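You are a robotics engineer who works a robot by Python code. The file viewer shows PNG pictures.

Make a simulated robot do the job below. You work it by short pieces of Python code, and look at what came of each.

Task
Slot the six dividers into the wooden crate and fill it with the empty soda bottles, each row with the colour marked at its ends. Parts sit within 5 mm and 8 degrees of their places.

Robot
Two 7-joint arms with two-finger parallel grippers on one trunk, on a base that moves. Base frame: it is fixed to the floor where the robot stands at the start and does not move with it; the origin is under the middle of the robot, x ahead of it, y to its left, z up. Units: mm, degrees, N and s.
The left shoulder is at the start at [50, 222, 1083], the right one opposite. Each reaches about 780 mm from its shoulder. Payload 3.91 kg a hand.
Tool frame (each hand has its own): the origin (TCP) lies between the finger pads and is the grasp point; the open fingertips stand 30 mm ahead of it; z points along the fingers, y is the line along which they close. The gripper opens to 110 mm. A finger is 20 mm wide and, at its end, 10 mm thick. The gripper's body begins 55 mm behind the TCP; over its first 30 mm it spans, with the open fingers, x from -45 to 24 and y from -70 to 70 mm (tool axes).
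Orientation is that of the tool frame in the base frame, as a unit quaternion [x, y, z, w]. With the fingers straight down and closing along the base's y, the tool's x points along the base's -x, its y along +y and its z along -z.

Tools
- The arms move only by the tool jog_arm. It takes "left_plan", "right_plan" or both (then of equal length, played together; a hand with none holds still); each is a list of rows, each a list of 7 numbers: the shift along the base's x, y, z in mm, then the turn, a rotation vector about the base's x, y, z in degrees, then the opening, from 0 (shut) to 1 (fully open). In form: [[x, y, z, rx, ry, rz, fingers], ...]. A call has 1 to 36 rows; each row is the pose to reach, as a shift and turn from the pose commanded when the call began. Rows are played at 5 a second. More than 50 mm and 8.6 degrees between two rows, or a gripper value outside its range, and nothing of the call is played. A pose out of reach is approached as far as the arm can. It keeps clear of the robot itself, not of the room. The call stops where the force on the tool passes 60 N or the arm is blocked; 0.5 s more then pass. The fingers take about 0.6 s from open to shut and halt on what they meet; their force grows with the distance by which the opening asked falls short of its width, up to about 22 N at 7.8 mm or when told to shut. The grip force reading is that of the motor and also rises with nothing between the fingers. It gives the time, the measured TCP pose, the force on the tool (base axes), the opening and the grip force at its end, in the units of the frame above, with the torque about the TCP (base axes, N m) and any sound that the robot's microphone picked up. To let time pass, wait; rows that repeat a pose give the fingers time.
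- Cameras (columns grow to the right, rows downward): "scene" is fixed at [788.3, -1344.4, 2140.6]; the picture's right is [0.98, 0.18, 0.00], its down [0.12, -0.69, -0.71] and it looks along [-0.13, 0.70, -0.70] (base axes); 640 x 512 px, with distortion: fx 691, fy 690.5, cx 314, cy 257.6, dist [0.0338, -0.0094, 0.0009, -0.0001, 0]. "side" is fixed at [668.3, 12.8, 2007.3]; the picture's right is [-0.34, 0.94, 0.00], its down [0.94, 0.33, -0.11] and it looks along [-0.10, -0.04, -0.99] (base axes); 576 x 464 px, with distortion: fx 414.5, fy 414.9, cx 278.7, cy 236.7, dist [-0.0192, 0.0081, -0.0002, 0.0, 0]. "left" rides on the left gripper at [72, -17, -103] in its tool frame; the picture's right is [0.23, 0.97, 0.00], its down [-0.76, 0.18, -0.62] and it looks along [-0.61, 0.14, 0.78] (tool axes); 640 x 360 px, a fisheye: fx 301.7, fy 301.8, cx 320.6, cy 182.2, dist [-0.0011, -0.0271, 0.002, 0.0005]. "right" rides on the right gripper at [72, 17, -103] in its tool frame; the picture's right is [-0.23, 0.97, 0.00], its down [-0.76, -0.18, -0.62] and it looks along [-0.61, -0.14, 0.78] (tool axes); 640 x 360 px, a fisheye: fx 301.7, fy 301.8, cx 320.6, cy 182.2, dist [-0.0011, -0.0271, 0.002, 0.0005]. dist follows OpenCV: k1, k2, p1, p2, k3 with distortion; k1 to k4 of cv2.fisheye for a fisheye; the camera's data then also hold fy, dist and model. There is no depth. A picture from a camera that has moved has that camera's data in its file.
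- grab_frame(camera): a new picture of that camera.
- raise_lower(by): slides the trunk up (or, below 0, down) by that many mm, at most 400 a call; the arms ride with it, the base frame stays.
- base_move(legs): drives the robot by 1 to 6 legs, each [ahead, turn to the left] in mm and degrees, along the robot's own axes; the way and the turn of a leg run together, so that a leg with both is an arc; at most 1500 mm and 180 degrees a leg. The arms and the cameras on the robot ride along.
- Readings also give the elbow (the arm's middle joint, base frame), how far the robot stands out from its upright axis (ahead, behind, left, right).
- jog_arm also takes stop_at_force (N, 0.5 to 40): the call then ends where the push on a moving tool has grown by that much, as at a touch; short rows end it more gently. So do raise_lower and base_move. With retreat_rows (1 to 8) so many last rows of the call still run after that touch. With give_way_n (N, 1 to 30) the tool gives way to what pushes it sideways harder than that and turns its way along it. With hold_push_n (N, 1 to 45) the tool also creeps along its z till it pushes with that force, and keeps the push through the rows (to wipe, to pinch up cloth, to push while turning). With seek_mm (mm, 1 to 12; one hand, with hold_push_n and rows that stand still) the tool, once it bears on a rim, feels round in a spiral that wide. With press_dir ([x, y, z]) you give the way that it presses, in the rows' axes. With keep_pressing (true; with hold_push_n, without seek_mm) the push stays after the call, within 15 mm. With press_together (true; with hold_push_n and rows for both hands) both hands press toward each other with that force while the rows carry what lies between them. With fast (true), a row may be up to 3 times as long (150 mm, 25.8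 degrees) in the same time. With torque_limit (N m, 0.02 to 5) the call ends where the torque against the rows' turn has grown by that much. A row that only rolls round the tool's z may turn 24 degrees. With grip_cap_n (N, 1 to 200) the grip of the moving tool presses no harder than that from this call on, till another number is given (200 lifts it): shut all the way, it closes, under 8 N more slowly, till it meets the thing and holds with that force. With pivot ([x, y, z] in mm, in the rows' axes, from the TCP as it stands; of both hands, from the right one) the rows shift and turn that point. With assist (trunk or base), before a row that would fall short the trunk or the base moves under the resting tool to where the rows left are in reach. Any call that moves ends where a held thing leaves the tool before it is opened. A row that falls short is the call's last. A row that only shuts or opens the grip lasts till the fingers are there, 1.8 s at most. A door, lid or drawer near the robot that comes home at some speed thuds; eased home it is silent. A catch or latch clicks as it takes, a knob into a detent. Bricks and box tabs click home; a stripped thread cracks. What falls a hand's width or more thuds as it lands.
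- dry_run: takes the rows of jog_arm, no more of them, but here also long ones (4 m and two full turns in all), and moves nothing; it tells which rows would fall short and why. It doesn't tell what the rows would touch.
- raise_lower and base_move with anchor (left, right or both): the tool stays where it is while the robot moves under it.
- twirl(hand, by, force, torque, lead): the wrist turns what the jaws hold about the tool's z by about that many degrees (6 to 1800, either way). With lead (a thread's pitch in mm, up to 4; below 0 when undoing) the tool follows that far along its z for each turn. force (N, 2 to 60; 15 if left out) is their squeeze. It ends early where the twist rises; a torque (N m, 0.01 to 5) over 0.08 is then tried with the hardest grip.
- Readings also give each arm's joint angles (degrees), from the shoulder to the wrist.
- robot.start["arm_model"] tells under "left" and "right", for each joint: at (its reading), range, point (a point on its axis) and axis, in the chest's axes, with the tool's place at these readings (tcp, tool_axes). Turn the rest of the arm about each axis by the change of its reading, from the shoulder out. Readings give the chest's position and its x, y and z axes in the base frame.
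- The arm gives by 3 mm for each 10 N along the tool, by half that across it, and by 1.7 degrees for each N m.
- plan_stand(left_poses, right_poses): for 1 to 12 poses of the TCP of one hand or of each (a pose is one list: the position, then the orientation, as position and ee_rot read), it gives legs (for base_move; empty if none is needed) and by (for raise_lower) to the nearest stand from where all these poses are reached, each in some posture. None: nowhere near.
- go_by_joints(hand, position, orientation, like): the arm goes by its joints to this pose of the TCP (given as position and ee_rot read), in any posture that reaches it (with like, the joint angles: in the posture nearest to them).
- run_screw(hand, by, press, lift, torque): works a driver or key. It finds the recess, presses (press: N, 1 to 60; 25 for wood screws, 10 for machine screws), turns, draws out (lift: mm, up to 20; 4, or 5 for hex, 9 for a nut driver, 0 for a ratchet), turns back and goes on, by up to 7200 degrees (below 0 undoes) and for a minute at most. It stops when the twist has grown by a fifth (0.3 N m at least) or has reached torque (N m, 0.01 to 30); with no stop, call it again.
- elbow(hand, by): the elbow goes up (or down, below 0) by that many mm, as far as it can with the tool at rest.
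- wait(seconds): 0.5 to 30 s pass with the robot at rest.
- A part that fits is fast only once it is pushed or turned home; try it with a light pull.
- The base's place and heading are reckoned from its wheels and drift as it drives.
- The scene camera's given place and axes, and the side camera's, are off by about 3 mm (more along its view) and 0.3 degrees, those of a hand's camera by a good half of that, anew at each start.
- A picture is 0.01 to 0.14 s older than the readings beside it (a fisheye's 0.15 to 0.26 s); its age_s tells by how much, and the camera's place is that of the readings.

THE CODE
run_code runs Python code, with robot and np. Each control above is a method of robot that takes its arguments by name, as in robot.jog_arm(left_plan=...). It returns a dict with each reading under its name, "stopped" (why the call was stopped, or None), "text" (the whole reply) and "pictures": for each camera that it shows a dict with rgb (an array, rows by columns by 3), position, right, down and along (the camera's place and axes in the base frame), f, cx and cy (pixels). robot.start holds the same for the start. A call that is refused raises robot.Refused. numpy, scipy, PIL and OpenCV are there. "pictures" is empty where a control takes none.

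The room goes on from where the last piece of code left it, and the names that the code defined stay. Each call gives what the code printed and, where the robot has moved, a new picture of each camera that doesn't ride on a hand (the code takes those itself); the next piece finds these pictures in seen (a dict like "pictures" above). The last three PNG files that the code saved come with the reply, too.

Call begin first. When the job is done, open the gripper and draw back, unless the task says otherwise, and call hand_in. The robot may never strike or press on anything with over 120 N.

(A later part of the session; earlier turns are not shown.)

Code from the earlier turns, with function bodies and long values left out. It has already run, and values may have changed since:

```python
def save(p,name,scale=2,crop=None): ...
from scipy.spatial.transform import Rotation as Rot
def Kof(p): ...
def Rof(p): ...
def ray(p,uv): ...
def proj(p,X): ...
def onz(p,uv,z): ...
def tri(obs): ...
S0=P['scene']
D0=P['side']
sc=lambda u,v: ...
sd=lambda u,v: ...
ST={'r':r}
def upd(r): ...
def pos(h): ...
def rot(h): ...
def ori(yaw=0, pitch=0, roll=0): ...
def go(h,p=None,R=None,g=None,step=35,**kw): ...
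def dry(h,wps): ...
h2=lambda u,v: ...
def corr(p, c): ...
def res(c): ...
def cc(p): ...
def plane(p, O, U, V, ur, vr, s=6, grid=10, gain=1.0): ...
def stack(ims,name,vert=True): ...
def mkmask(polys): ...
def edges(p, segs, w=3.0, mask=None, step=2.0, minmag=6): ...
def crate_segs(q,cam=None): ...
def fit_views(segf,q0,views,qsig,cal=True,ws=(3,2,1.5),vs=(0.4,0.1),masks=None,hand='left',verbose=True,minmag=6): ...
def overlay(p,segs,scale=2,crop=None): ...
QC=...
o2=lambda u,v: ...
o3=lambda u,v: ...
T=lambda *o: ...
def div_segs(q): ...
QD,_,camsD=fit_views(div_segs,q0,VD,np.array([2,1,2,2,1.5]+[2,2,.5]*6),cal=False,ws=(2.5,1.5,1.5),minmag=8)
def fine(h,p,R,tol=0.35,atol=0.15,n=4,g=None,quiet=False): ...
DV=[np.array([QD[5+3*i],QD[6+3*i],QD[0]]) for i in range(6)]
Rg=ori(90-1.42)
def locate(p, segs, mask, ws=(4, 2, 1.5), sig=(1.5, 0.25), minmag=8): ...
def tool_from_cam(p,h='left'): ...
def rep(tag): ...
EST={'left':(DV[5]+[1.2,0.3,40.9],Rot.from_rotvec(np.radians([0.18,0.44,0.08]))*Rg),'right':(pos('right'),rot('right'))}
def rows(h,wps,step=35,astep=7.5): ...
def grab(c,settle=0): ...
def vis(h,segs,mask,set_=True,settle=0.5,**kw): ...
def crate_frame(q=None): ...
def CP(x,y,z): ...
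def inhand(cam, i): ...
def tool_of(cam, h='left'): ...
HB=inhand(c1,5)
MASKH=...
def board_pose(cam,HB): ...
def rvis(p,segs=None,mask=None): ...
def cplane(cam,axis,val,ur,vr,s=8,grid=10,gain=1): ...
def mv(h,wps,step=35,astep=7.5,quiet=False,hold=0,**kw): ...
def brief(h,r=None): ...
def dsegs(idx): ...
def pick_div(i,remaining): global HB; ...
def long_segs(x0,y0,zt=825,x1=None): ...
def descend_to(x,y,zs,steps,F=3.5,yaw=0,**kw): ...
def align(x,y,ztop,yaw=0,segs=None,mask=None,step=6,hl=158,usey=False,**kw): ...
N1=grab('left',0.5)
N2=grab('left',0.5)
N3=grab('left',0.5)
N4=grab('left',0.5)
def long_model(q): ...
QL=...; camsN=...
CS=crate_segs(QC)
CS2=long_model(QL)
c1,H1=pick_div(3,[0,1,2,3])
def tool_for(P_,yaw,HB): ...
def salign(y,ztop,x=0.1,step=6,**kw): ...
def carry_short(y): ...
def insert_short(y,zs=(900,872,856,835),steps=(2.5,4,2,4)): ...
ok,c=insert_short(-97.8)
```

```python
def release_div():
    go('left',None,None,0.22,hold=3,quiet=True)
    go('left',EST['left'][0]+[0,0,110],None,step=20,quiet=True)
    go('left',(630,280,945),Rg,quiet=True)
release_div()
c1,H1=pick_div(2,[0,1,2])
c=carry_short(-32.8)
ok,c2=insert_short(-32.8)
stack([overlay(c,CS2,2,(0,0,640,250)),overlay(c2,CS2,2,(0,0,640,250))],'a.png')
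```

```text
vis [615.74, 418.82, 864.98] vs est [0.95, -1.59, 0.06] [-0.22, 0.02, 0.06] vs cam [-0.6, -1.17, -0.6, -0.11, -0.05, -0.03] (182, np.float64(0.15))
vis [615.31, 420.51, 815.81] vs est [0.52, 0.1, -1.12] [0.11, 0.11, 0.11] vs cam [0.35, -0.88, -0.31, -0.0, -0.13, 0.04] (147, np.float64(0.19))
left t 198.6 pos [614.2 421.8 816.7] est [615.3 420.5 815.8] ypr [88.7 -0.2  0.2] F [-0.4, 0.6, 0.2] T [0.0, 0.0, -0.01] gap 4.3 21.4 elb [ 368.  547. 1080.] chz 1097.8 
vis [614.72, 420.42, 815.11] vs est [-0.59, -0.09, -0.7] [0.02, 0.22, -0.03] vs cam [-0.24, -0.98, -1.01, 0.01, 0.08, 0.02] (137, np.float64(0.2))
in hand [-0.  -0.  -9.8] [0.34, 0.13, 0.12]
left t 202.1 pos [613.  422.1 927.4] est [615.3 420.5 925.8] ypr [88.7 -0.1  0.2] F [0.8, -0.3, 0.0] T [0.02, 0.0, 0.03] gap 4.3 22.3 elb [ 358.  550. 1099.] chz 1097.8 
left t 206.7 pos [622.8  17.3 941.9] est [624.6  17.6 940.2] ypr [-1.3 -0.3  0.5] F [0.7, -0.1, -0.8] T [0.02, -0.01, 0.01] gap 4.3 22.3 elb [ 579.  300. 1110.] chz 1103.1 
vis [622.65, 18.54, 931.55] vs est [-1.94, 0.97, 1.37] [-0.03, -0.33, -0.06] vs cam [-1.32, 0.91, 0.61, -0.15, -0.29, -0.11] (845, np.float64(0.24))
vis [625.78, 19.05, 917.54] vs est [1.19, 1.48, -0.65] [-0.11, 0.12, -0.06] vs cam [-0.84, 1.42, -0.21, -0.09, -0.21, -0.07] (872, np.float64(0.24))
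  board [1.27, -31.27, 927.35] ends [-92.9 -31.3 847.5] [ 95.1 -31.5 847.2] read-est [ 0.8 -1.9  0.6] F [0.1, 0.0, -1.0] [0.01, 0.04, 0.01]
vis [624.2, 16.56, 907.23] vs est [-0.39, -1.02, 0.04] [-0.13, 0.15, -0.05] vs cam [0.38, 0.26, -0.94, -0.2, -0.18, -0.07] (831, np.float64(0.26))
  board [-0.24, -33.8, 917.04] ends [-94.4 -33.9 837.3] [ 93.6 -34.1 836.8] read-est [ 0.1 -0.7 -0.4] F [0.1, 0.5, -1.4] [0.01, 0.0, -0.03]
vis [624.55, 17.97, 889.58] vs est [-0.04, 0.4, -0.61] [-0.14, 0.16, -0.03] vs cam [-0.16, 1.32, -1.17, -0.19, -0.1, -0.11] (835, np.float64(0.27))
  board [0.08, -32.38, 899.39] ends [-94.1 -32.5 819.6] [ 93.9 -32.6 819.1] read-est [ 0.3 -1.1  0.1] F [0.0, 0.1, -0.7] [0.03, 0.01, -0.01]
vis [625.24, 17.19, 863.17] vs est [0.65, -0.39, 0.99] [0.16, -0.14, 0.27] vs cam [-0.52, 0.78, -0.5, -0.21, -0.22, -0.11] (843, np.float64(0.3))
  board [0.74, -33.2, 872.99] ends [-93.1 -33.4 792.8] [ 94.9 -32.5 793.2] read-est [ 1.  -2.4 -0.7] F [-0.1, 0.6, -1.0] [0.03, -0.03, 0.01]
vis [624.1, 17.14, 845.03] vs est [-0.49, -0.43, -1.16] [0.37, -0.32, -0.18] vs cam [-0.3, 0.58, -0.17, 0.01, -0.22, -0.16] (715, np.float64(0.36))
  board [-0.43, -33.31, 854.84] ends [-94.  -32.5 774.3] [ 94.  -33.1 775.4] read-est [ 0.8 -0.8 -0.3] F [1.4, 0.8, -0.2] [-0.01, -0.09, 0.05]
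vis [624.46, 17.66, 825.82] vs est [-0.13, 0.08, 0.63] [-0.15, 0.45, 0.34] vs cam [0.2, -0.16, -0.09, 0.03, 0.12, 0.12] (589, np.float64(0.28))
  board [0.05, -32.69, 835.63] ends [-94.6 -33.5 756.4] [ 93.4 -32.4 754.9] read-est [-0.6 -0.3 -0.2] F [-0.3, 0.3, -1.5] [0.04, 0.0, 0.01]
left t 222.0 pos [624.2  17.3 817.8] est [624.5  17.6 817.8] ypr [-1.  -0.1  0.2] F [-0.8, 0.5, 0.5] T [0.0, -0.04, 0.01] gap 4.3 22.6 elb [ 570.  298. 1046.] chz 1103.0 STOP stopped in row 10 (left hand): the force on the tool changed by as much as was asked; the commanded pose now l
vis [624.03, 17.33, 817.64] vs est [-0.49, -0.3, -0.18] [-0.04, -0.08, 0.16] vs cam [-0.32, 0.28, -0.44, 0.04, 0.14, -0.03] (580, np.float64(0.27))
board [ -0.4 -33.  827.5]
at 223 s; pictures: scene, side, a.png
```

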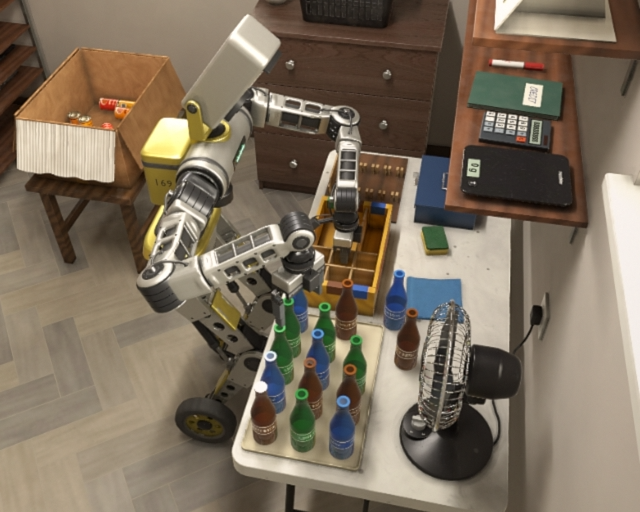

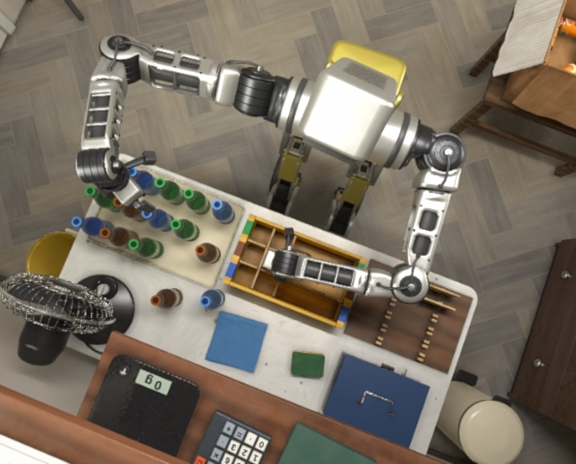

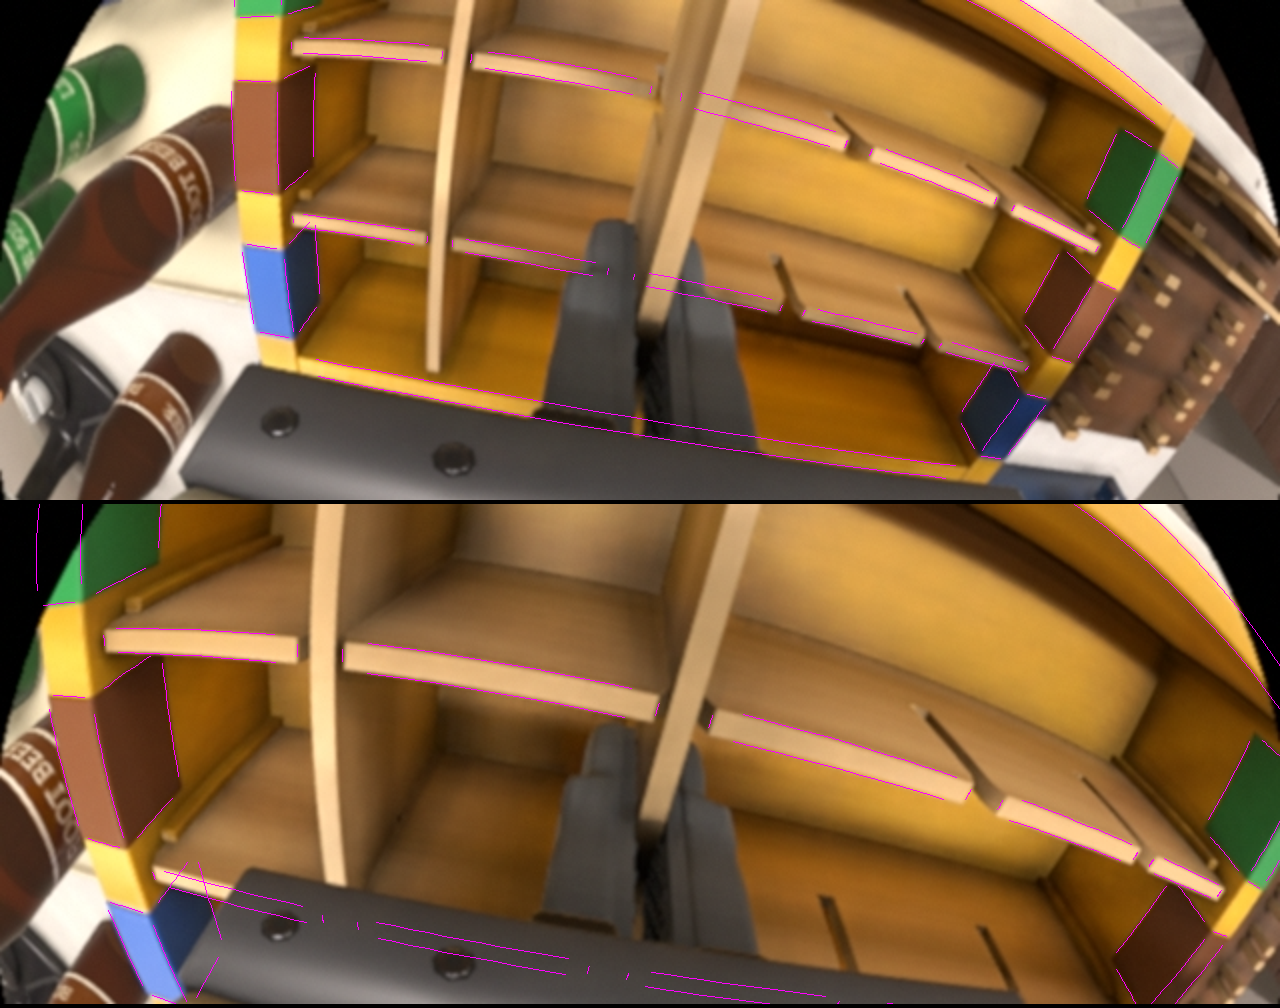

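```python
release_div()
c1,H1=pick_div(1,[0,1])
c=carry_short(32.2)
ok,c2=insert_short(32.2)
stack([overlay(c,CS2,2,(0,0,640,250)),overlay(c2,CS2,2,(0,0,640,250))],'a.png')
```

```text
vis [577.7, 420.66, 863.84] vs est [2.8, -0.71, -1.08] [0.27, 0.1, -0.17] vs cam [0.11, 0.01, 0.03, 0.04, -0.0, -0.03] (104, np.float64(0.24))
vis [573.03, 420.94, 817.9] vs est [-1.86, -0.44, 0.97] [-0.22, 0.08, -0.13] vs cam [1.04, -0.01, 0.57, 0.01, 0.01, 0.14] (87, np.float64(0.37))
vis [574.99, 422.19, 817.96] vs est [0.47, 1.26, 0.06] [0.13, 0.03, -0.07] vs cam [1.72, -0.03, 0.44, -0.01, 0.01, 0.08] (90, np.float64(0.33))
left t 237.0 pos [575.4 421.9 817.1] est [575.  422.2 818. ] ypr [88.4  0.2 -0. ] F [0.2, 0.1, 0.2] T [0.01, 0.02, 0.01] gap 4.5 22.2 elb [ 328.  556. 1084.] chz 1103.1 
vis [575.11, 422.08, 818.02] vs est [0.11, -0.12, 0.07] [-0.01, 0.01, -0.02] vs cam [1.86, -0.04, 0.51, -0.01, 0.02, 0.06] (84, np.float64(0.41))
in hand [ 0.7  0.2 -6.9] [0.12, -0.1, -0.21]
left t 240.6 pos [573.2 422.2 926.8] est [575.  422.2 928. ] ypr [88.4  0.2 -0. ] F [0.2, -0.1, -0.1] T [0.03, 0.0, -0.02] gap 4.5 22.0 elb [ 323.  556. 1101.] chz 1103.0 
left t 244.8 pos [625.6  81.  943.2] est [626.9  82.3 943.1] ypr [-1.6  0.1 -0. ] F [1.0, 0.5, 0.0] T [0.0, -0.03, -0.01] gap 4.5 22.0 elb [ 560.  361. 1086.] chz 1103.8 
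vis [625.92, 82.31, 932.56] vs est [-0.99, 0.04, -0.53] [-0.06, 0.01, 0.16] vs cam [0.01, -0.29, 0.02, -0.01, -0.11, -0.03] (852, np.float64(0.27))
vis [626.78, 81.39, 921.24] vs est [-0.13, -0.88, 0.15] [-0.07, -0.0, 0.15] vs cam [-0.93, -0.08, -0.07, -0.07, -0.08, -0.03] (855, np.float64(0.27))
  board [-0.01, 31.32, 928.15] ends [-94.   31.  848.1] [ 94.   31.5 848.2] read-est [ 0.  -0.5  0.5] F [0.3, -0.3, -0.7] [0.02, -0.03, -0.03]
vis [626.72, 82.88, 909.67] vs est [-0.19, 0.61, -0.43] [-0.1, -0.0, 0.14] vs cam [-0.37, -0.36, -0.81, -0.07, -0.1, 0.03] (851, np.float64(0.28))
  board [-0.11, 32.82, 916.57] ends [-94.1  32.4 836.6] [ 93.9  32.9 836.6] read-est [ 0.7 -0.8 -0.2] F [-0.6, 1.1, -0.9] [-0.06, 0.02, 0.05]
vis [625.99, 82.44, 893.81] vs est [-0.92, 0.17, 0.71] [-0.11, -0.1, -0.34] vs cam [-1.06, -0.27, -0.01, -0.11, -0.17, 0.01] (853, np.float64(0.31))
  board [-0.84, 32.36, 900.71] ends [-94.7  32.8 820.5] [ 93.3  31.6 820.9] read-est [-0.2 -1.2 -0.5] F [0.7, 0.1, -0.3] [0.02, 0.01, 0.01]
vis [627.27, 82.33, 865.29] vs est [0.36, 0.06, 0.19] [0.12, -0.04, 0.01] vs cam [-1.18, -1.11, 0.86, -0.05, -0.21, -0.06] (810, np.float64(0.36))
  board [0.45, 32.25, 872.19] ends [-93.5  32.4 792.1] [ 94.5  32.4 792.2] read-est [ 0.2 -1.5  0.2] F [-0.2, 0.1, -0.1] [-0.01, -0.03, 0.03]
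vis [626.32, 83.69, 848.8] vs est [-0.59, 1.42, -0.3] [-0.2, -0.2, -0.22] vs cam [-1.12, 1.06, -0.02, -0.39, -0.56, -0.24] (750, np.float64(0.48))
  board [-0.55, 33.63, 855.7] ends [-94.3  33.7 775.4] [ 93.7  33.  776. ] read-est [ 1.  -0.7  0.1] F [-0.2, -0.1, -0.7] [0.01, 0.04, 0.03]
vis [626.4, 82.24, 827.33] vs est [-0.51, -0.03, -0.76] [-0.15, 0.1, -0.02] vs cam [-1.2, 1.26, -0.59, -0.4, -0.11, -0.07] (540, np.float64(0.36))
  board [-0.39, 32.17, 834.24] ends [-94.5  32.  754.4] [ 93.5  31.9 754.1] read-est [ 0.5 -1.8  0.2] F [0.5, 0.7, -1.0] [0.04, 0.01, -0.01]
left t 260.3 pos [627.5  80.3 820.1] est [626.6  82.3 820.1] ypr [-1.5  0.2  0.3] F [-0.6, -0.7, -0.2] T [0.0, -0.02, 0.02] gap 4.5 22.1 elb [ 555.  358. 1025.] chz 1103.7 STOP stopped in row 9 (left hand): the force on the tool changed by as much as was asked; the commanded pose now li
vis [626.33, 82.05, 819.75] vs est [-0.28, -0.21, -0.34] [-0.03, -0.04, 0.03] vs cam [-0.64, 0.07, -1.28, -0.34, -0.1, 0.0] (486, np.float64(0.33))
board [ -0.5  32.  826.7]
at 261 s; pictures: scene, side, a.png
```

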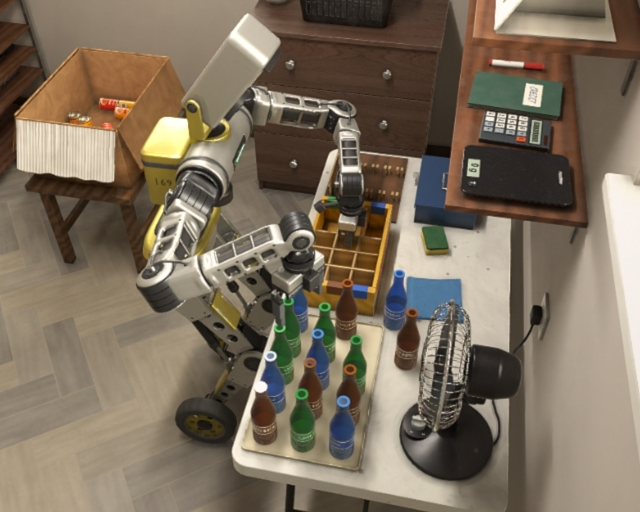

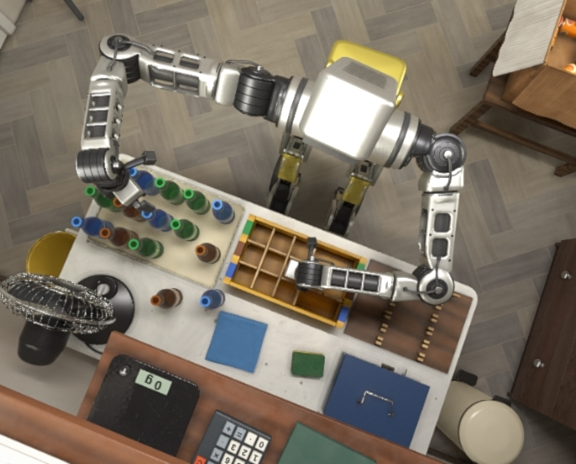

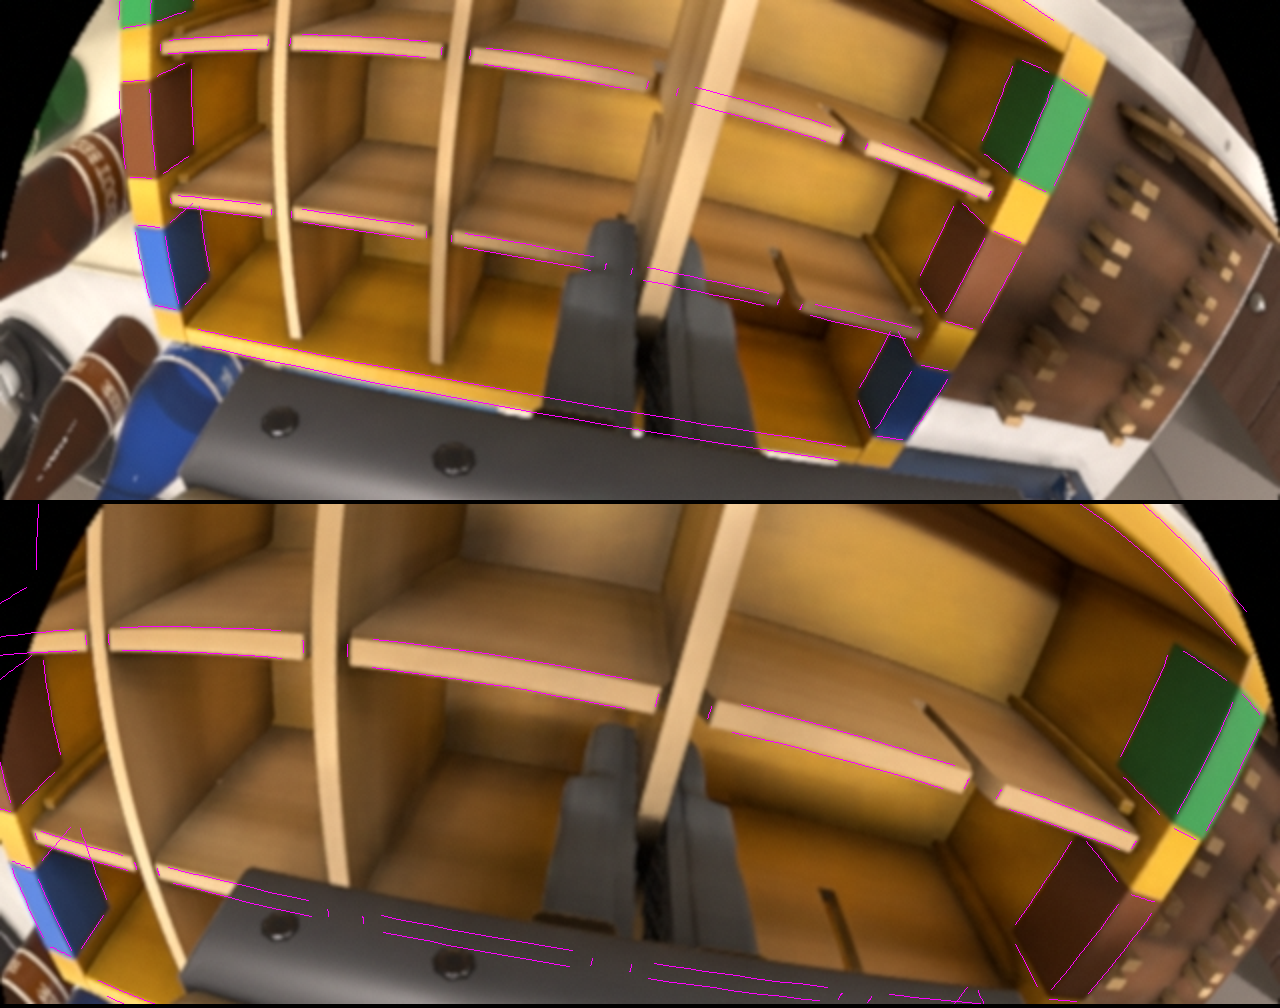

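```python
release_div()
c1,H1=pick_div(0,[0])
print(HB[0])
HB=(np.array([HB[0][0],0.2,HB[0][2]]),HB[1])
c=carry_short(97.2)
ok,c2=insert_short(97.2)
stack([overlay(c,CS2,2,(0,0,640,250)),overlay(c2,CS2,2,(0,0,640,250))],'a.png')
```

```text
vis [536.99, 420.17, 866.7] vs est [1.93, -2.04, 1.77] [-0.5, 0.5, 0.14] vs cam [0.46, -0.01, 2.68, -0.01, 0.01, -0.0] (53, np.float64(0.25))
vis [536.32, 421.72, 816.43] vs est [1.26, -0.49, -0.49] [0.08, 0.14, 0.14] vs cam [0.58, -0.02, 3.28, -0.01, 0.01, 0.04] (38, np.float64(0.31))
vis [534.71, 422.77, 813.4] vs est [-0.6, 1.06, -3.03] [0.06, 0.01, 0.07] vs cam [-0.42, 0.01, -1.28, 0.03, -0.01, 0.07] (34, np.float64(0.13))
left t 275.8 pos [535.3 421.7 814.8] est [534.7 422.8 813.4] ypr [88.7 -0.1  0.1] F [0.3, 0.1, 0.3] T [0.0, -0.03, 0.0] gap 4.6 22.1 elb [ 298.  560. 1096.] chz 1103.8 
vis [535.26, 422.75, 814.63] vs est [0.55, -0.03, 1.23] [-0.05, -0.01, -0.16] vs cam [0.18, -0.0, -0.04, -0.01, 0.0, -0.08] (32, np.float64(0.13))
in hand [  0.5   0.2 -10.3] [0.14, 0.09, 0.02]
left t 279.3 pos [534.5 424.  925. ] est [534.7 422.8 923.4] ypr [88.7 -0.1  0.1] F [0.1, 1.1, -0.8] T [0.01, 0.01, -0.02] gap 4.6 21.9 elb [ 277.  560. 1109.] chz 1103.8 
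[  0.5   0.2 -10.3]
left t 283.4 pos [628.1 145.7 939.6] est [628.4 147.3 939.7] ypr [-1.5 -0.1  0.1] F [0.6, 0.2, -0.8] T [-0.01, -0.01, -0.02] gap 4.6 22.3 elb [ 535.  415. 1079.] chz 1105.6 
vis [626.84, 145.49, 930.89] vs est [-1.52, -1.79, 1.19] [0.21, -0.15, -0.04] vs cam [-1.3, -1.42, 1.12, 0.23, -0.13, 0.13] (740, np.float64(0.31))
vis [627.63, 147.53, 917.89] vs est [-0.73, 0.25, 0.19] [0.2, -0.08, 0.01] vs cam [-1.7, -1.07, 1.51, 0.23, -0.05, 0.11] (731, np.float64(0.32))
  board [-0.65, 97.39, 928.19] ends [-94.5  97.7 848.1] [ 93.5  97.7 848.3] read-est [ 1.2 -0.  -0.6] F [-0.1, -0.3, -0.2] [0.0, 0.04, 0.02]
vis [627.95, 147.3, 906.46] vs est [-0.41, 0.02, -0.24] [-0.32, -0.16, 0.04] vs cam [-0.17, -1.4, 0.45, 0.21, -0.08, 0.13] (707, np.float64(0.32))
  board [-0.34, 97.27, 916.76] ends [-94.1  96.8 836.5] [ 93.9  96.9 837. ] read-est [ 2.1  0.1 -1.2] F [-0.1, 0.7, -0.4] [0.02, 0.0, -0.01]
vis [628.13, 147.42, 891.03] vs est [-0.23, 0.14, 1.33] [-0.11, 0.32, 0.01] vs cam [-1.98, -0.55, 1.13, 0.13, -0.06, 0.13] (675, np.float64(0.35))
  board [-0.08, 97.36, 901.33] ends [-94.5  97.2 821.9] [ 93.5  97.2 820.8] read-est [ 0.7  2.3 -0.8] F [-3.5, 0.3, -0.4] [0.02, 0.07, 0.03]
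vis [627.28, 147.24, 861.84] vs est [-1.07, -0.04, 0.14] [-0.26, -0.08, -0.19] vs cam [-1.93, -1.54, 2.36, -0.09, -0.18, -0.05] (554, np.float64(0.25))
  board [-0.99, 97.18, 872.13] ends [-94.9  97.1 792. ] [ 93.1  96.5 792.3] read-est [ 1.5  1.4 -1.1] F [-3.1, 0.0, -0.8] [-0.01, 0.09, -0.03]
left t 293.1 pos [630.1 147.6 857.4] est [627.6 147.3 857.2] ypr [-1.6  0.   0. ] F [-3.3, -0.6, 0.1] T [0.01, 0.04, -0.02] gap 4.6 22.1 elb [ 528.  414. 1042.] chz 1105.6 STOP stopped in row 3 (left hand): the force on the tool changed by as much as was asked; the commanded pose now li
vis [627.43, 146.74, 859.27] vs est [-0.16, -0.51, 2.04] [0.01, 0.14, -0.09] vs cam [-2.49, -0.3, 2.02, -0.11, -0.29, -0.05] (586, np.float64(0.35))
  board [-0.8, 96.68, 869.57] ends [-94.9  96.8 789.7] [ 93.1  96.1 789.4] read-est [ 2.8  0.7 -1.5] F [-5.2, 0.7, 0.9] [-0.01, 0.13, 0.03]
at 294 s; pictures: scene, side, a.png
```

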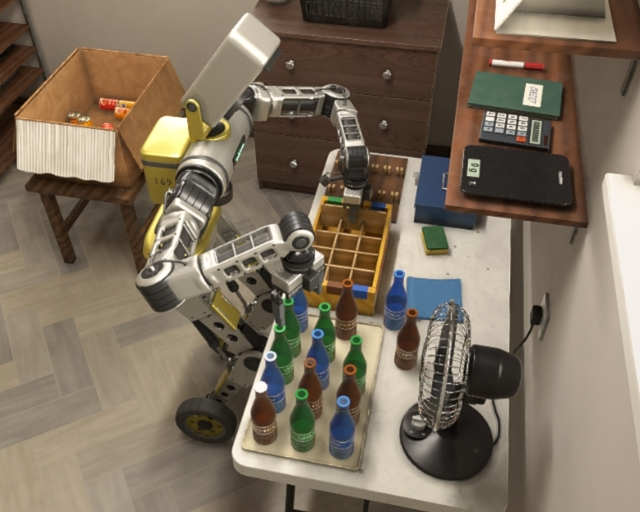

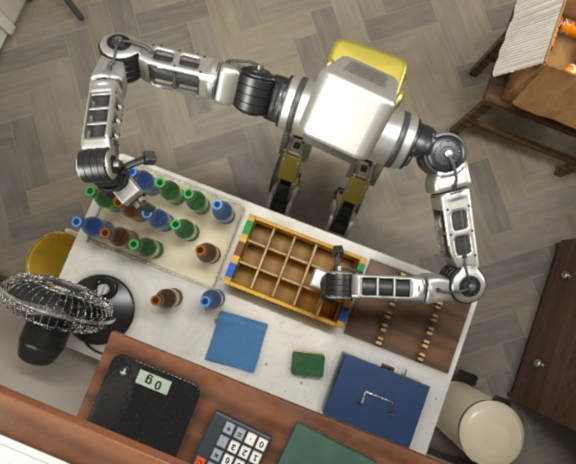

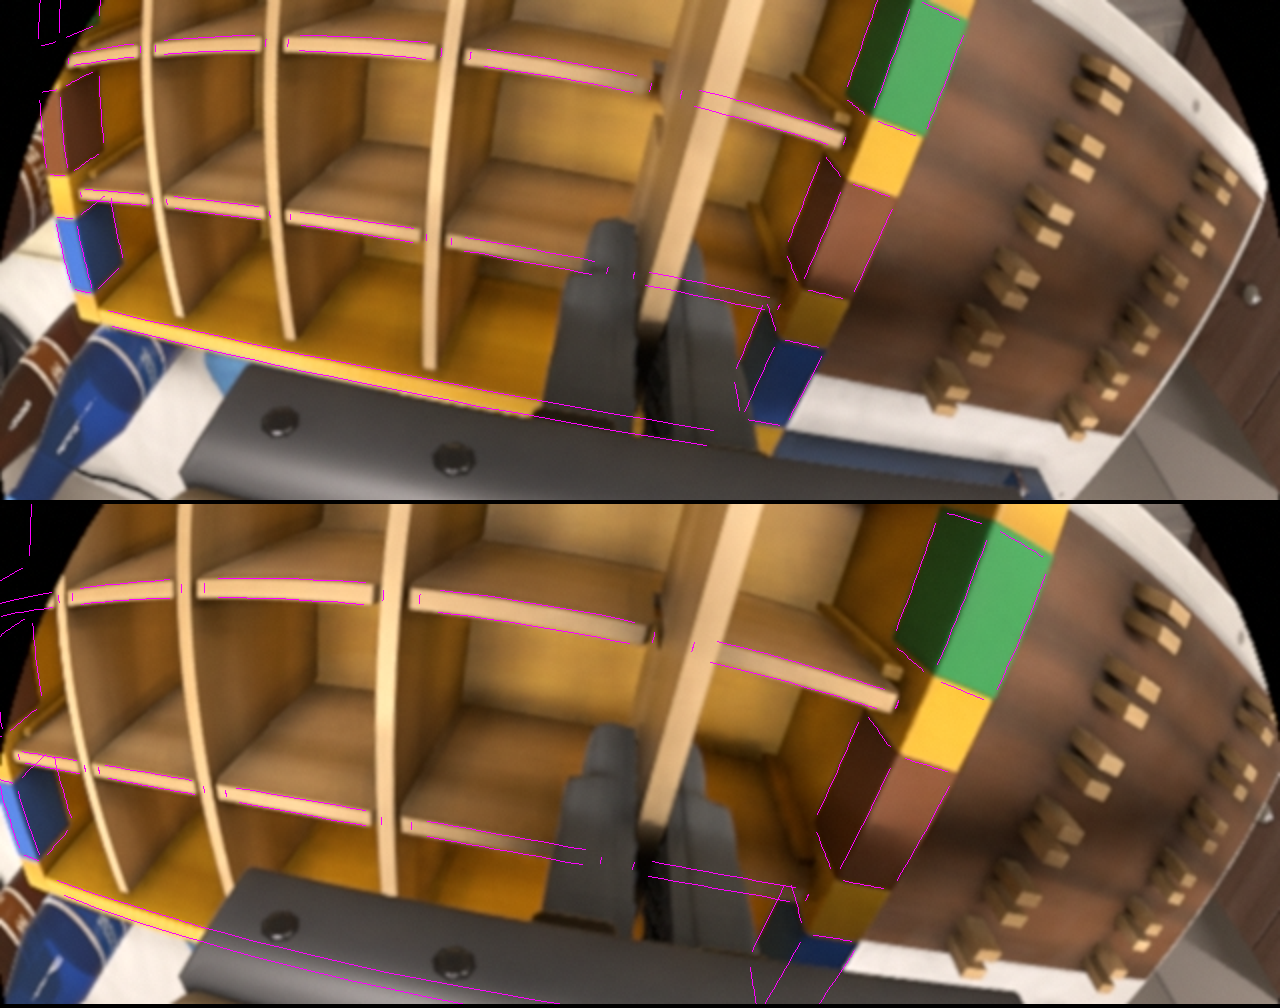

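```python
EST['left']=(np.array([629.2,147.3,858]),EST['left'][1])
go('left',EST['left'][0]+[-1.5,0,3],None,step=1.5,hold=2)
K1=grab('left',0.5);brief('left')
x,cam,c=locate(K1,CS,MASKH,sig=(1.2,0.08));print(x.round(2),c,tool_of(cam)[0])
stack([cplane(cam,'z',826.7,(-70,70),(-110,190),4.5),cplane(cam,'y',94.7,(-90,20),(770,890),6)],'a.png',vert=False)
save(K1,'b.png',4,(220,0,540,230))
```

```text
left t 294.6 pos [628.4 147.5 859.8] est [627.7 147.3 861. ] ypr [-1.6 -0.  -0.1] F [-1.0, 0.0, -0.5] T [0.02, 0.01, -0.01] gap 4.6 22.0 elb [ 529.  418. 1041.] chz 1105.9 
left t 295.1 pos [628.4 147.5 859.8] est [627.7 147.3 861. ] ypr [-1.6 -0.  -0.1] F [-0.9, -0.8, 0.3] T [0.0, 0.04, -0.02] gap 4.6 22.2 elb [ 529.  418. 1041.] chz 1105.9 
[ 0.   0.3  0.4 -0.1 -0.1 -0.1] (287, np.float64(0.13)) [628.9 148.2 860.2]
at 295 s; pictures: scene, side, a.png, b.png
```

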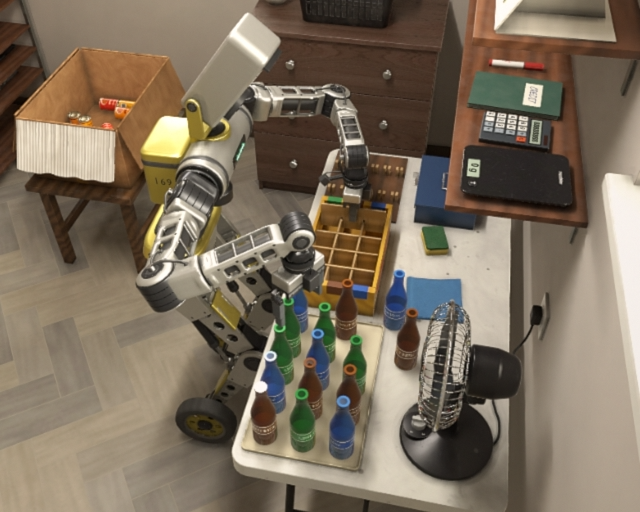

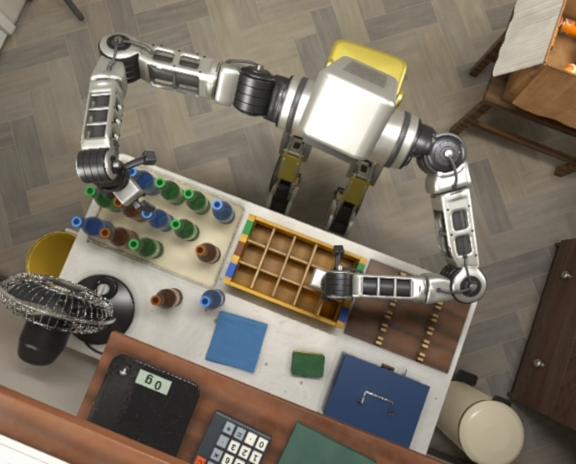

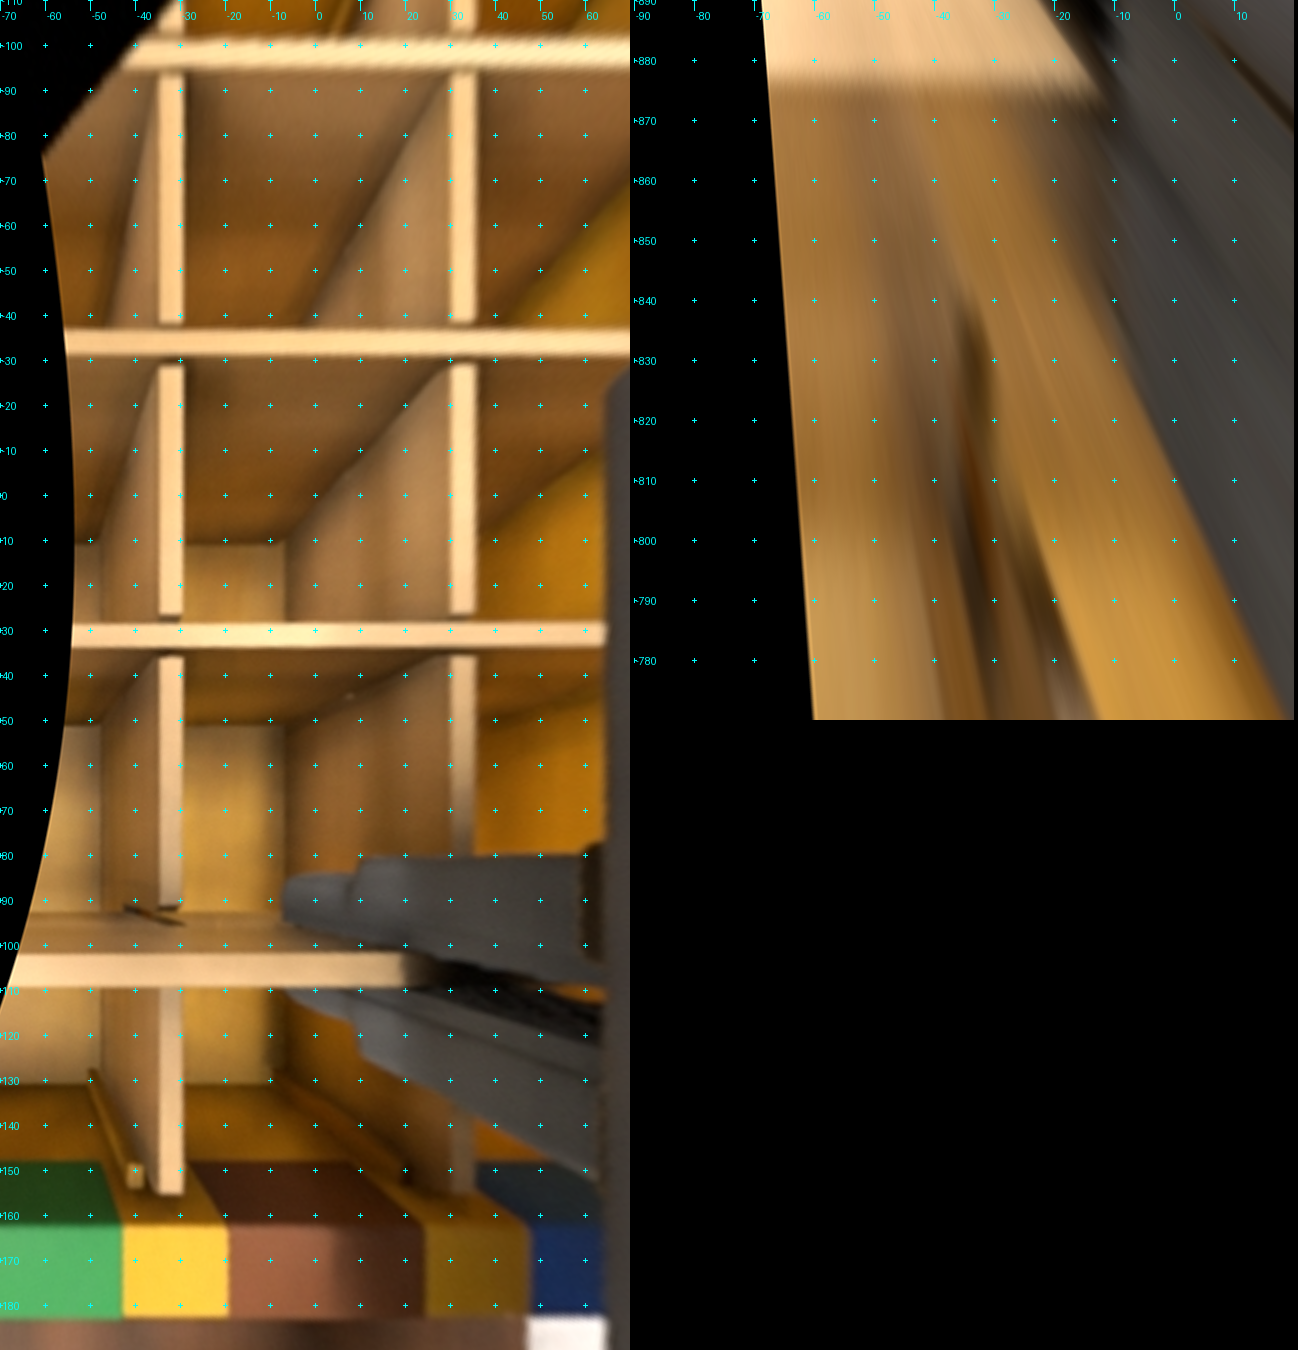

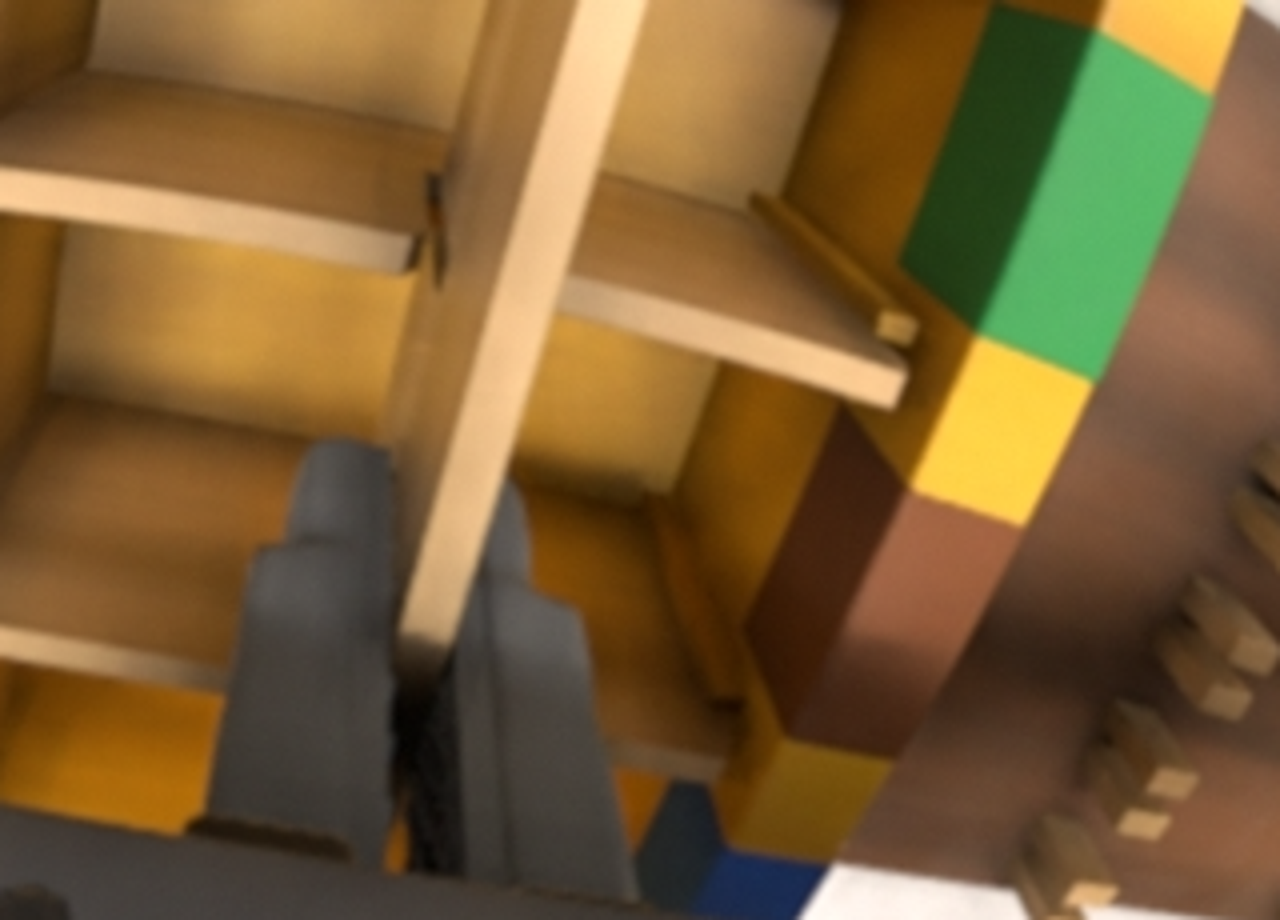

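```python
QL[3:]=[-32.1,-32.1,-1.5,826.7,826.7,32.7,32.7,-1.5,826.7,826.7];CS2=long_model(QL)
EST['left']=tool_of(cam)
c=salign(96.0,870,x=0,step=1,stop_at_force=5)
for z,s in ((856,2),(835,4)):
    c=salign(96.0,z,x=0,step=s,stop_at_force=5)
    if ST['stopped']: break
else:
    tp,tR=tool_for(CP(0,96,817),QC[2]-90,HB)
    r=go('left',tp,tR,step=1.5,stop_at_force=8)
    c=vis('left',CS2,MASKH,sig=(1.2,0.08),set_=False);print('board',board_pose(c,HB)[0])
stack([overlay(c,CS2,2,(0,0,640,250))],'a.png')
```

```text
vis [627.21, 145.88, 859.85] vs est [-1.02, -0.2, 0.14] [0.08, 0.06, 0.17] vs cam [-1.79, 0.1, 0.93, -0.13, -0.09, -0.16] (640, np.float64(0.15))
  board [-1.01, 95.75, 870.14] ends [-95.1  95.6 790.2] [ 92.9  96.1 790. ] read-est [ 1.6 -1.4  0.2] F [0.6, 0.5, 0.1] [0.0, -0.02, -0.02]
vis [628.8, 145.87, 845.38] vs est [0.57, -0.21, -0.32] [0.15, 0.12, 0.13] vs cam [-1.17, -0.09, -0.39, -0.02, -0.06, -0.11] (605, np.float64(0.17))
  board [0.59, 95.78, 855.68] ends [-93.6  95.8 775.9] [ 94.4  96.2 775.5] read-est [-0.5 -0.1  1.2] F [-0.7, 2.4, 0.0] [0.07, 0.01, -0.04]
vis [628.68, 147.08, 825.26] vs est [0.45, 1.0, 0.56] [0.15, -0.29, -0.19] vs cam [-0.8, 1.29, -1.77, -0.14, -0.14, -0.03] (464, np.float64(0.22))
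  board [0.37, 96.98, 835.56] ends [-93.2  97.5 755.1] [ 94.8  96.9 756. ] read-est [ 1.3 -0.3  0.5] F [0.2, -0.4, 0.1] [-0.03, 0.0, -0.02]
left t 303.9 pos [627.3 146.7 817.1] est [628.5 146.6 817.1] ypr [-1.6 -0.1 -0.2] F [0.4, -0.3, 0.4] T [-0.03, 0.04, 0.01] gap 4.6 21.7 elb [ 523.  414. 1022.] chz 1105.8 STOP stopped in row 11 (left hand): the force on the tool changed by as much as was asked; the commanded pose now l
vis [628.09, 146.92, 816.25] vs est [-0.39, 0.29, -0.81] [-0.44, -0.2, -0.1] vs cam [-1.19, 1.31, 0.49, -0.05, -0.2, -0.04] (436, np.float64(0.21))
board [ -0.2  96.9 826.5]
at 304 s; pictures: scene, side, a.png
```

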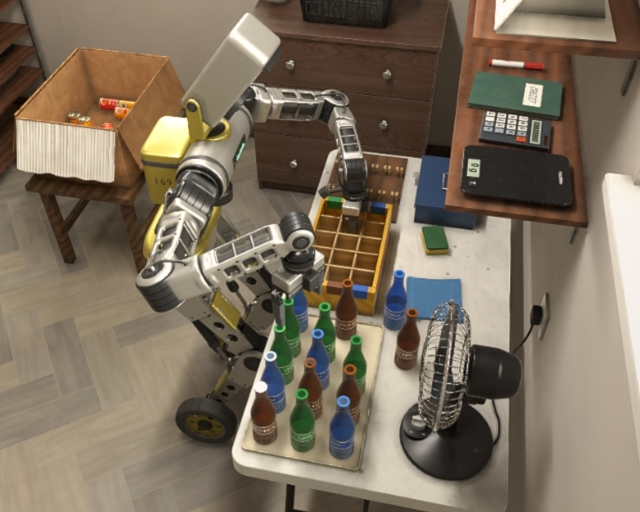

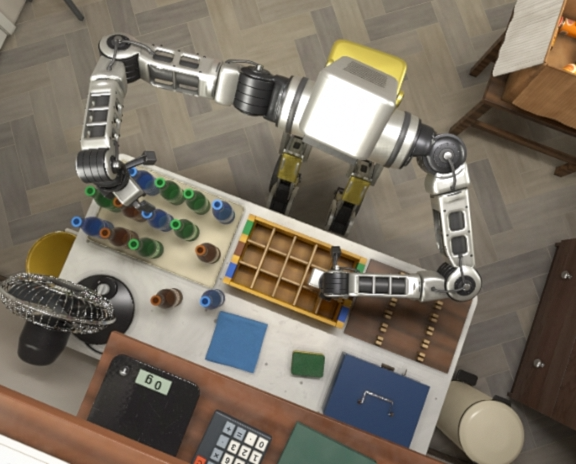

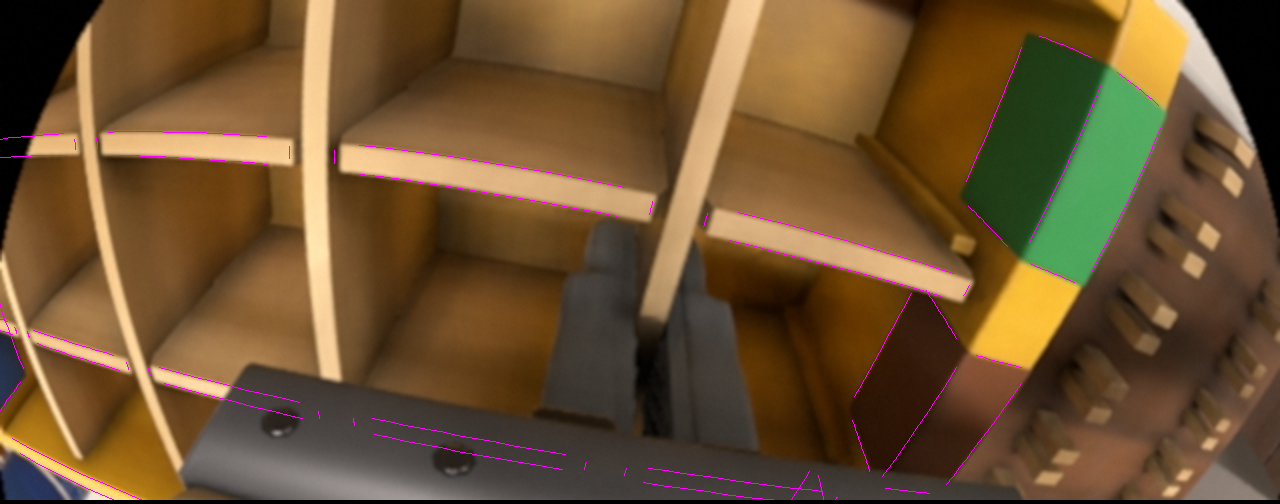

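```python
go('left',None,None,0.22,hold=3,quiet=True)
go('left',EST['left'][0]+[0,0,110],None,step=20,quiet=True)
go('left',(590,450,1000),ori(45))
r=upd(robot.raise_lower(by=65));print(r['text'][-330:])
EST['left']=(pos('left'),rot('left'));EST['right']=(pos('right'),rot('right'));brief('right')
print('fan top',tri([(S0,sc(928,722)),(D0,sd(228,668))]))
for u in [(0,512),(100,545),(200,610),(228,668),(120,712)]:
    print(u,[onz(D0,sd(*u),z).round() for z in (950,1050,1150)])
for u in [(800,1080),(830,900),(928,722),(860,1240)]:
    print(u,[onz(S0,sc(*u),z).round() for z in (950,1050,1150)])
dry('right',[((620,-100,1030),ori(-20)),((620,20,1000),ori(0))])
```

```text
left t 309.6 pos [589.5 449.1 999. ] est [ 590.  450. 1000.] ypr [45.2  0.4 -0.6] F [-1.3, 1.2, 0.3] T [0.0, 0.02, 0.01] gap 24.7 0.0 elb [ 333.  555. 1105.] chz 1105.9 
 [142.8, 82.2, -120.2, 106.1, -77.3, 109.7, -125.5]
right_elbow: [328.2, -473.6, 1211.1]
trunk travel left (down, up): [-413.0, 69.0]
robot x, y, heading: [229.5, 37.5, 0.3]
stands out: [415.0, 293.0, 577.0, 575.0]
chest position: [232.9, 39.2, 1171.0]
chest axes: [[1.0, 0.0052, -0.0001], [-0.0052, 1.0, 0.0], [0.0001, 0.0, 1.0]]
right t 310.9 pos [ 580.9 -381.2 1120.6] est [ 580.9 -381.2 1120.6] ypr [-30.1   0.1  -0.3] F [0.7, 0.0, 0.8] T [-0.01, -0.02, 0.01] gap 110.1 0.0 elb [ 328. -474. 1211.] chz 1171.0 
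fan top (array([ 891.1, -313.2, 1037.6]), [4.5, 4.3])
(0, 512) [array([ 853., -542.,  950.]), array([ 836., -490., 1050.]), array([ 818., -437., 1150.])]
(100, 545) [array([ 850., -464.,  950.]), array([ 833., -419., 1050.]), array([ 816., -374., 1150.])]
(200, 610) [array([ 869., -378.,  950.]), array([ 850., -341., 1050.]), array([ 831., -304., 1150.])]
(228, 668) [array([ 901., -343.,  950.]), array([ 879., -309., 1050.]), array([ 857., -276., 1150.])]
(120, 712) [array([ 956., -405.,  950.]), array([ 929., -365., 1050.]), array([ 902., -326., 1150.])]
(800, 1080) [array([ 854., -491.,  950.]), array([ 849., -562., 1050.]), array([ 843., -634., 1150.])]
(830, 900) [array([ 862., -370.,  950.]), array([ 856., -452., 1050.]), array([ 850., -534., 1150.])]
(928, 722) [array([ 910., -229.,  950.]), array([ 899., -322., 1050.]), array([ 889., -416., 1150.])]
(860, 1240) [array([ 889., -579.,  950.]), array([ 881., -643., 1050.]), array([ 872., -708., 1150.])]
every row is in reach
at 311 s; pictures: scene, side
```

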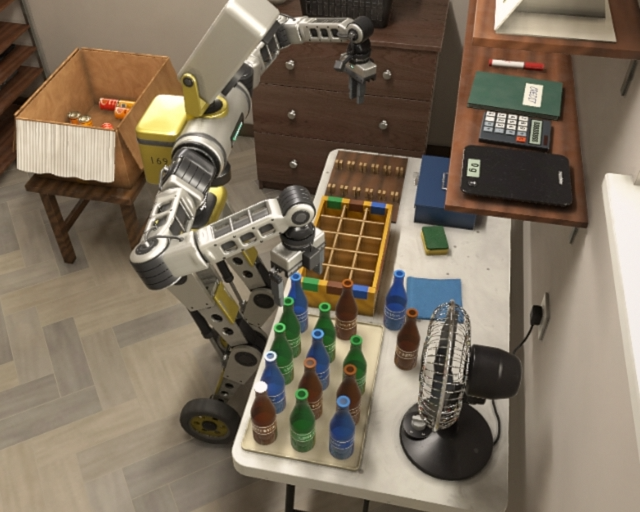

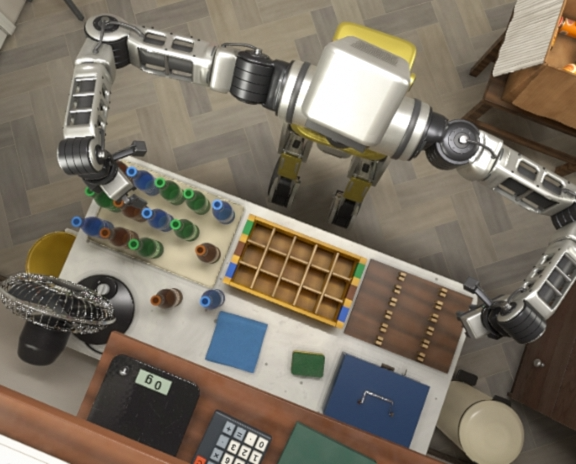

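```python
mv('right',[((620,-100,1030),ori(-20)),((620,20,980),ori(0))]);V1=grab('right',0.5)
go('right',(600,110,960),ori(0),quiet=True);V2=grab('right',0.5)
go('right',(630,-30,960),ori(-90),quiet=True);V3=grab('right',0.5)
go('right',(600,40,970),ori(-170));V4=grab('right',0.5)
go('right',(620,40,970),ori(-90),quiet=True);V5=grab('right',0.5)
go('right',(630,60,960),ori(30));V6=grab('right',0.5)
def grid_model(q):
    S=long_model(q[:13]);o=np.array([q[0],q[1],0]);Rz=Rot.from_euler('z',q[2],degrees=True);th=5.2
    for k in range(4):
        y0,y1,z0,z1=q[13+4*k:17+4*k]
        T=lambda x,y:o+Rz.apply([x,y0+(y1-y0)*(x+95)/190+y,z0+(z1-z0)*(x+95)/190])
        for a,b in((-88,-40),(-25,25),(40,88)):
            for s in(-1,1): S.append((T(a,s*th/2),T(b,s*th/2)))
    return S
qg0=list(QL)+sum([[y,y,826.7,826.7] for y in(-98.3,-33.5,31.5,96.5)],[])
QG,cr_,camsV=fit_views(grid_model,qg0,[V1,V2,V3,V4,V5,V6],np.array([1,1,.3]+[1.5,1.5,1.5,2,2]*2+[1.5,1.5,3,3]*4),cal=True,ws=(3.5,2,1.5,1.5),vs=(0.7,0.07),hand='right')
stack([overlay(camsV[i],grid_model(QG),2,(0,0,640,240)) for i in (0,2,3)],'a.png')
```

```text
right t 314.0 pos [620.3  19.2 981.6] est [620.  20. 980.] ypr [0.5 0.2 0.1] F [-0.3, 0.6, -1.2] T [0.05, -0.01, -0.01] gap 110.1 0.1 elb [ 556. -244. 1268.] chz 1170.2 
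right t 321.8 pos [598.9  40.5 970.8] est [600.  40. 970.] ypr [-170.1    0.1    0.1] F [0.2, 1.3, 0.7] T [0.0, 0.0, -0.03] gap 110.1 0.0 elb [ 527. -175. 1343.] chz 1170.7 
right t 328.9 pos [629.5  59.  960.8] est [630.  60. 960.] ypr [30.5  0.2 -0.2] F [0.3, -0.5, 0.2] T [0.03, -0.01, 0.01] gap 110.1 0.1 elb [ 572. -208. 1238.] chz 1170.4 
n [1235, 1290, 777, 1123, 941, 1191] cost 660.3
q [624.89, 50.27, -1.39, -31.95, -31.84, -1.16, 826.73, 826.48, 32.96, 33.09, -1.24, 826.45, 826.55, -98.34, -98.28, 826.95, 826.62, -34.12, -33.32, 826.52, 826.81, 30.96, 30.67, 827.07, 826.8, 96.19, 95.96, 827.08, 826.5]
cal [-0.6, 0.61, 3.0, -0.11, -0.07, 0.03]
[[-0.31  0.11  0.27 -0.03  0.02 -0.03]
 [ 0.43  0.38 -0.54 -0.05 -0.03 -0.07]
 [ 0.77 -0.08  1.4  -0.05  0.12  0.11]
 [-0.32  0.03  0.25  0.09  0.04  0.09]
 [-0.62  0.33 -0.18  0.01 -0.09 -0.11]
 [-0.05 -0.67 -0.68  0.01 -0.07  0.01]]
at 329 s; pictures: scene, side, a.png
```

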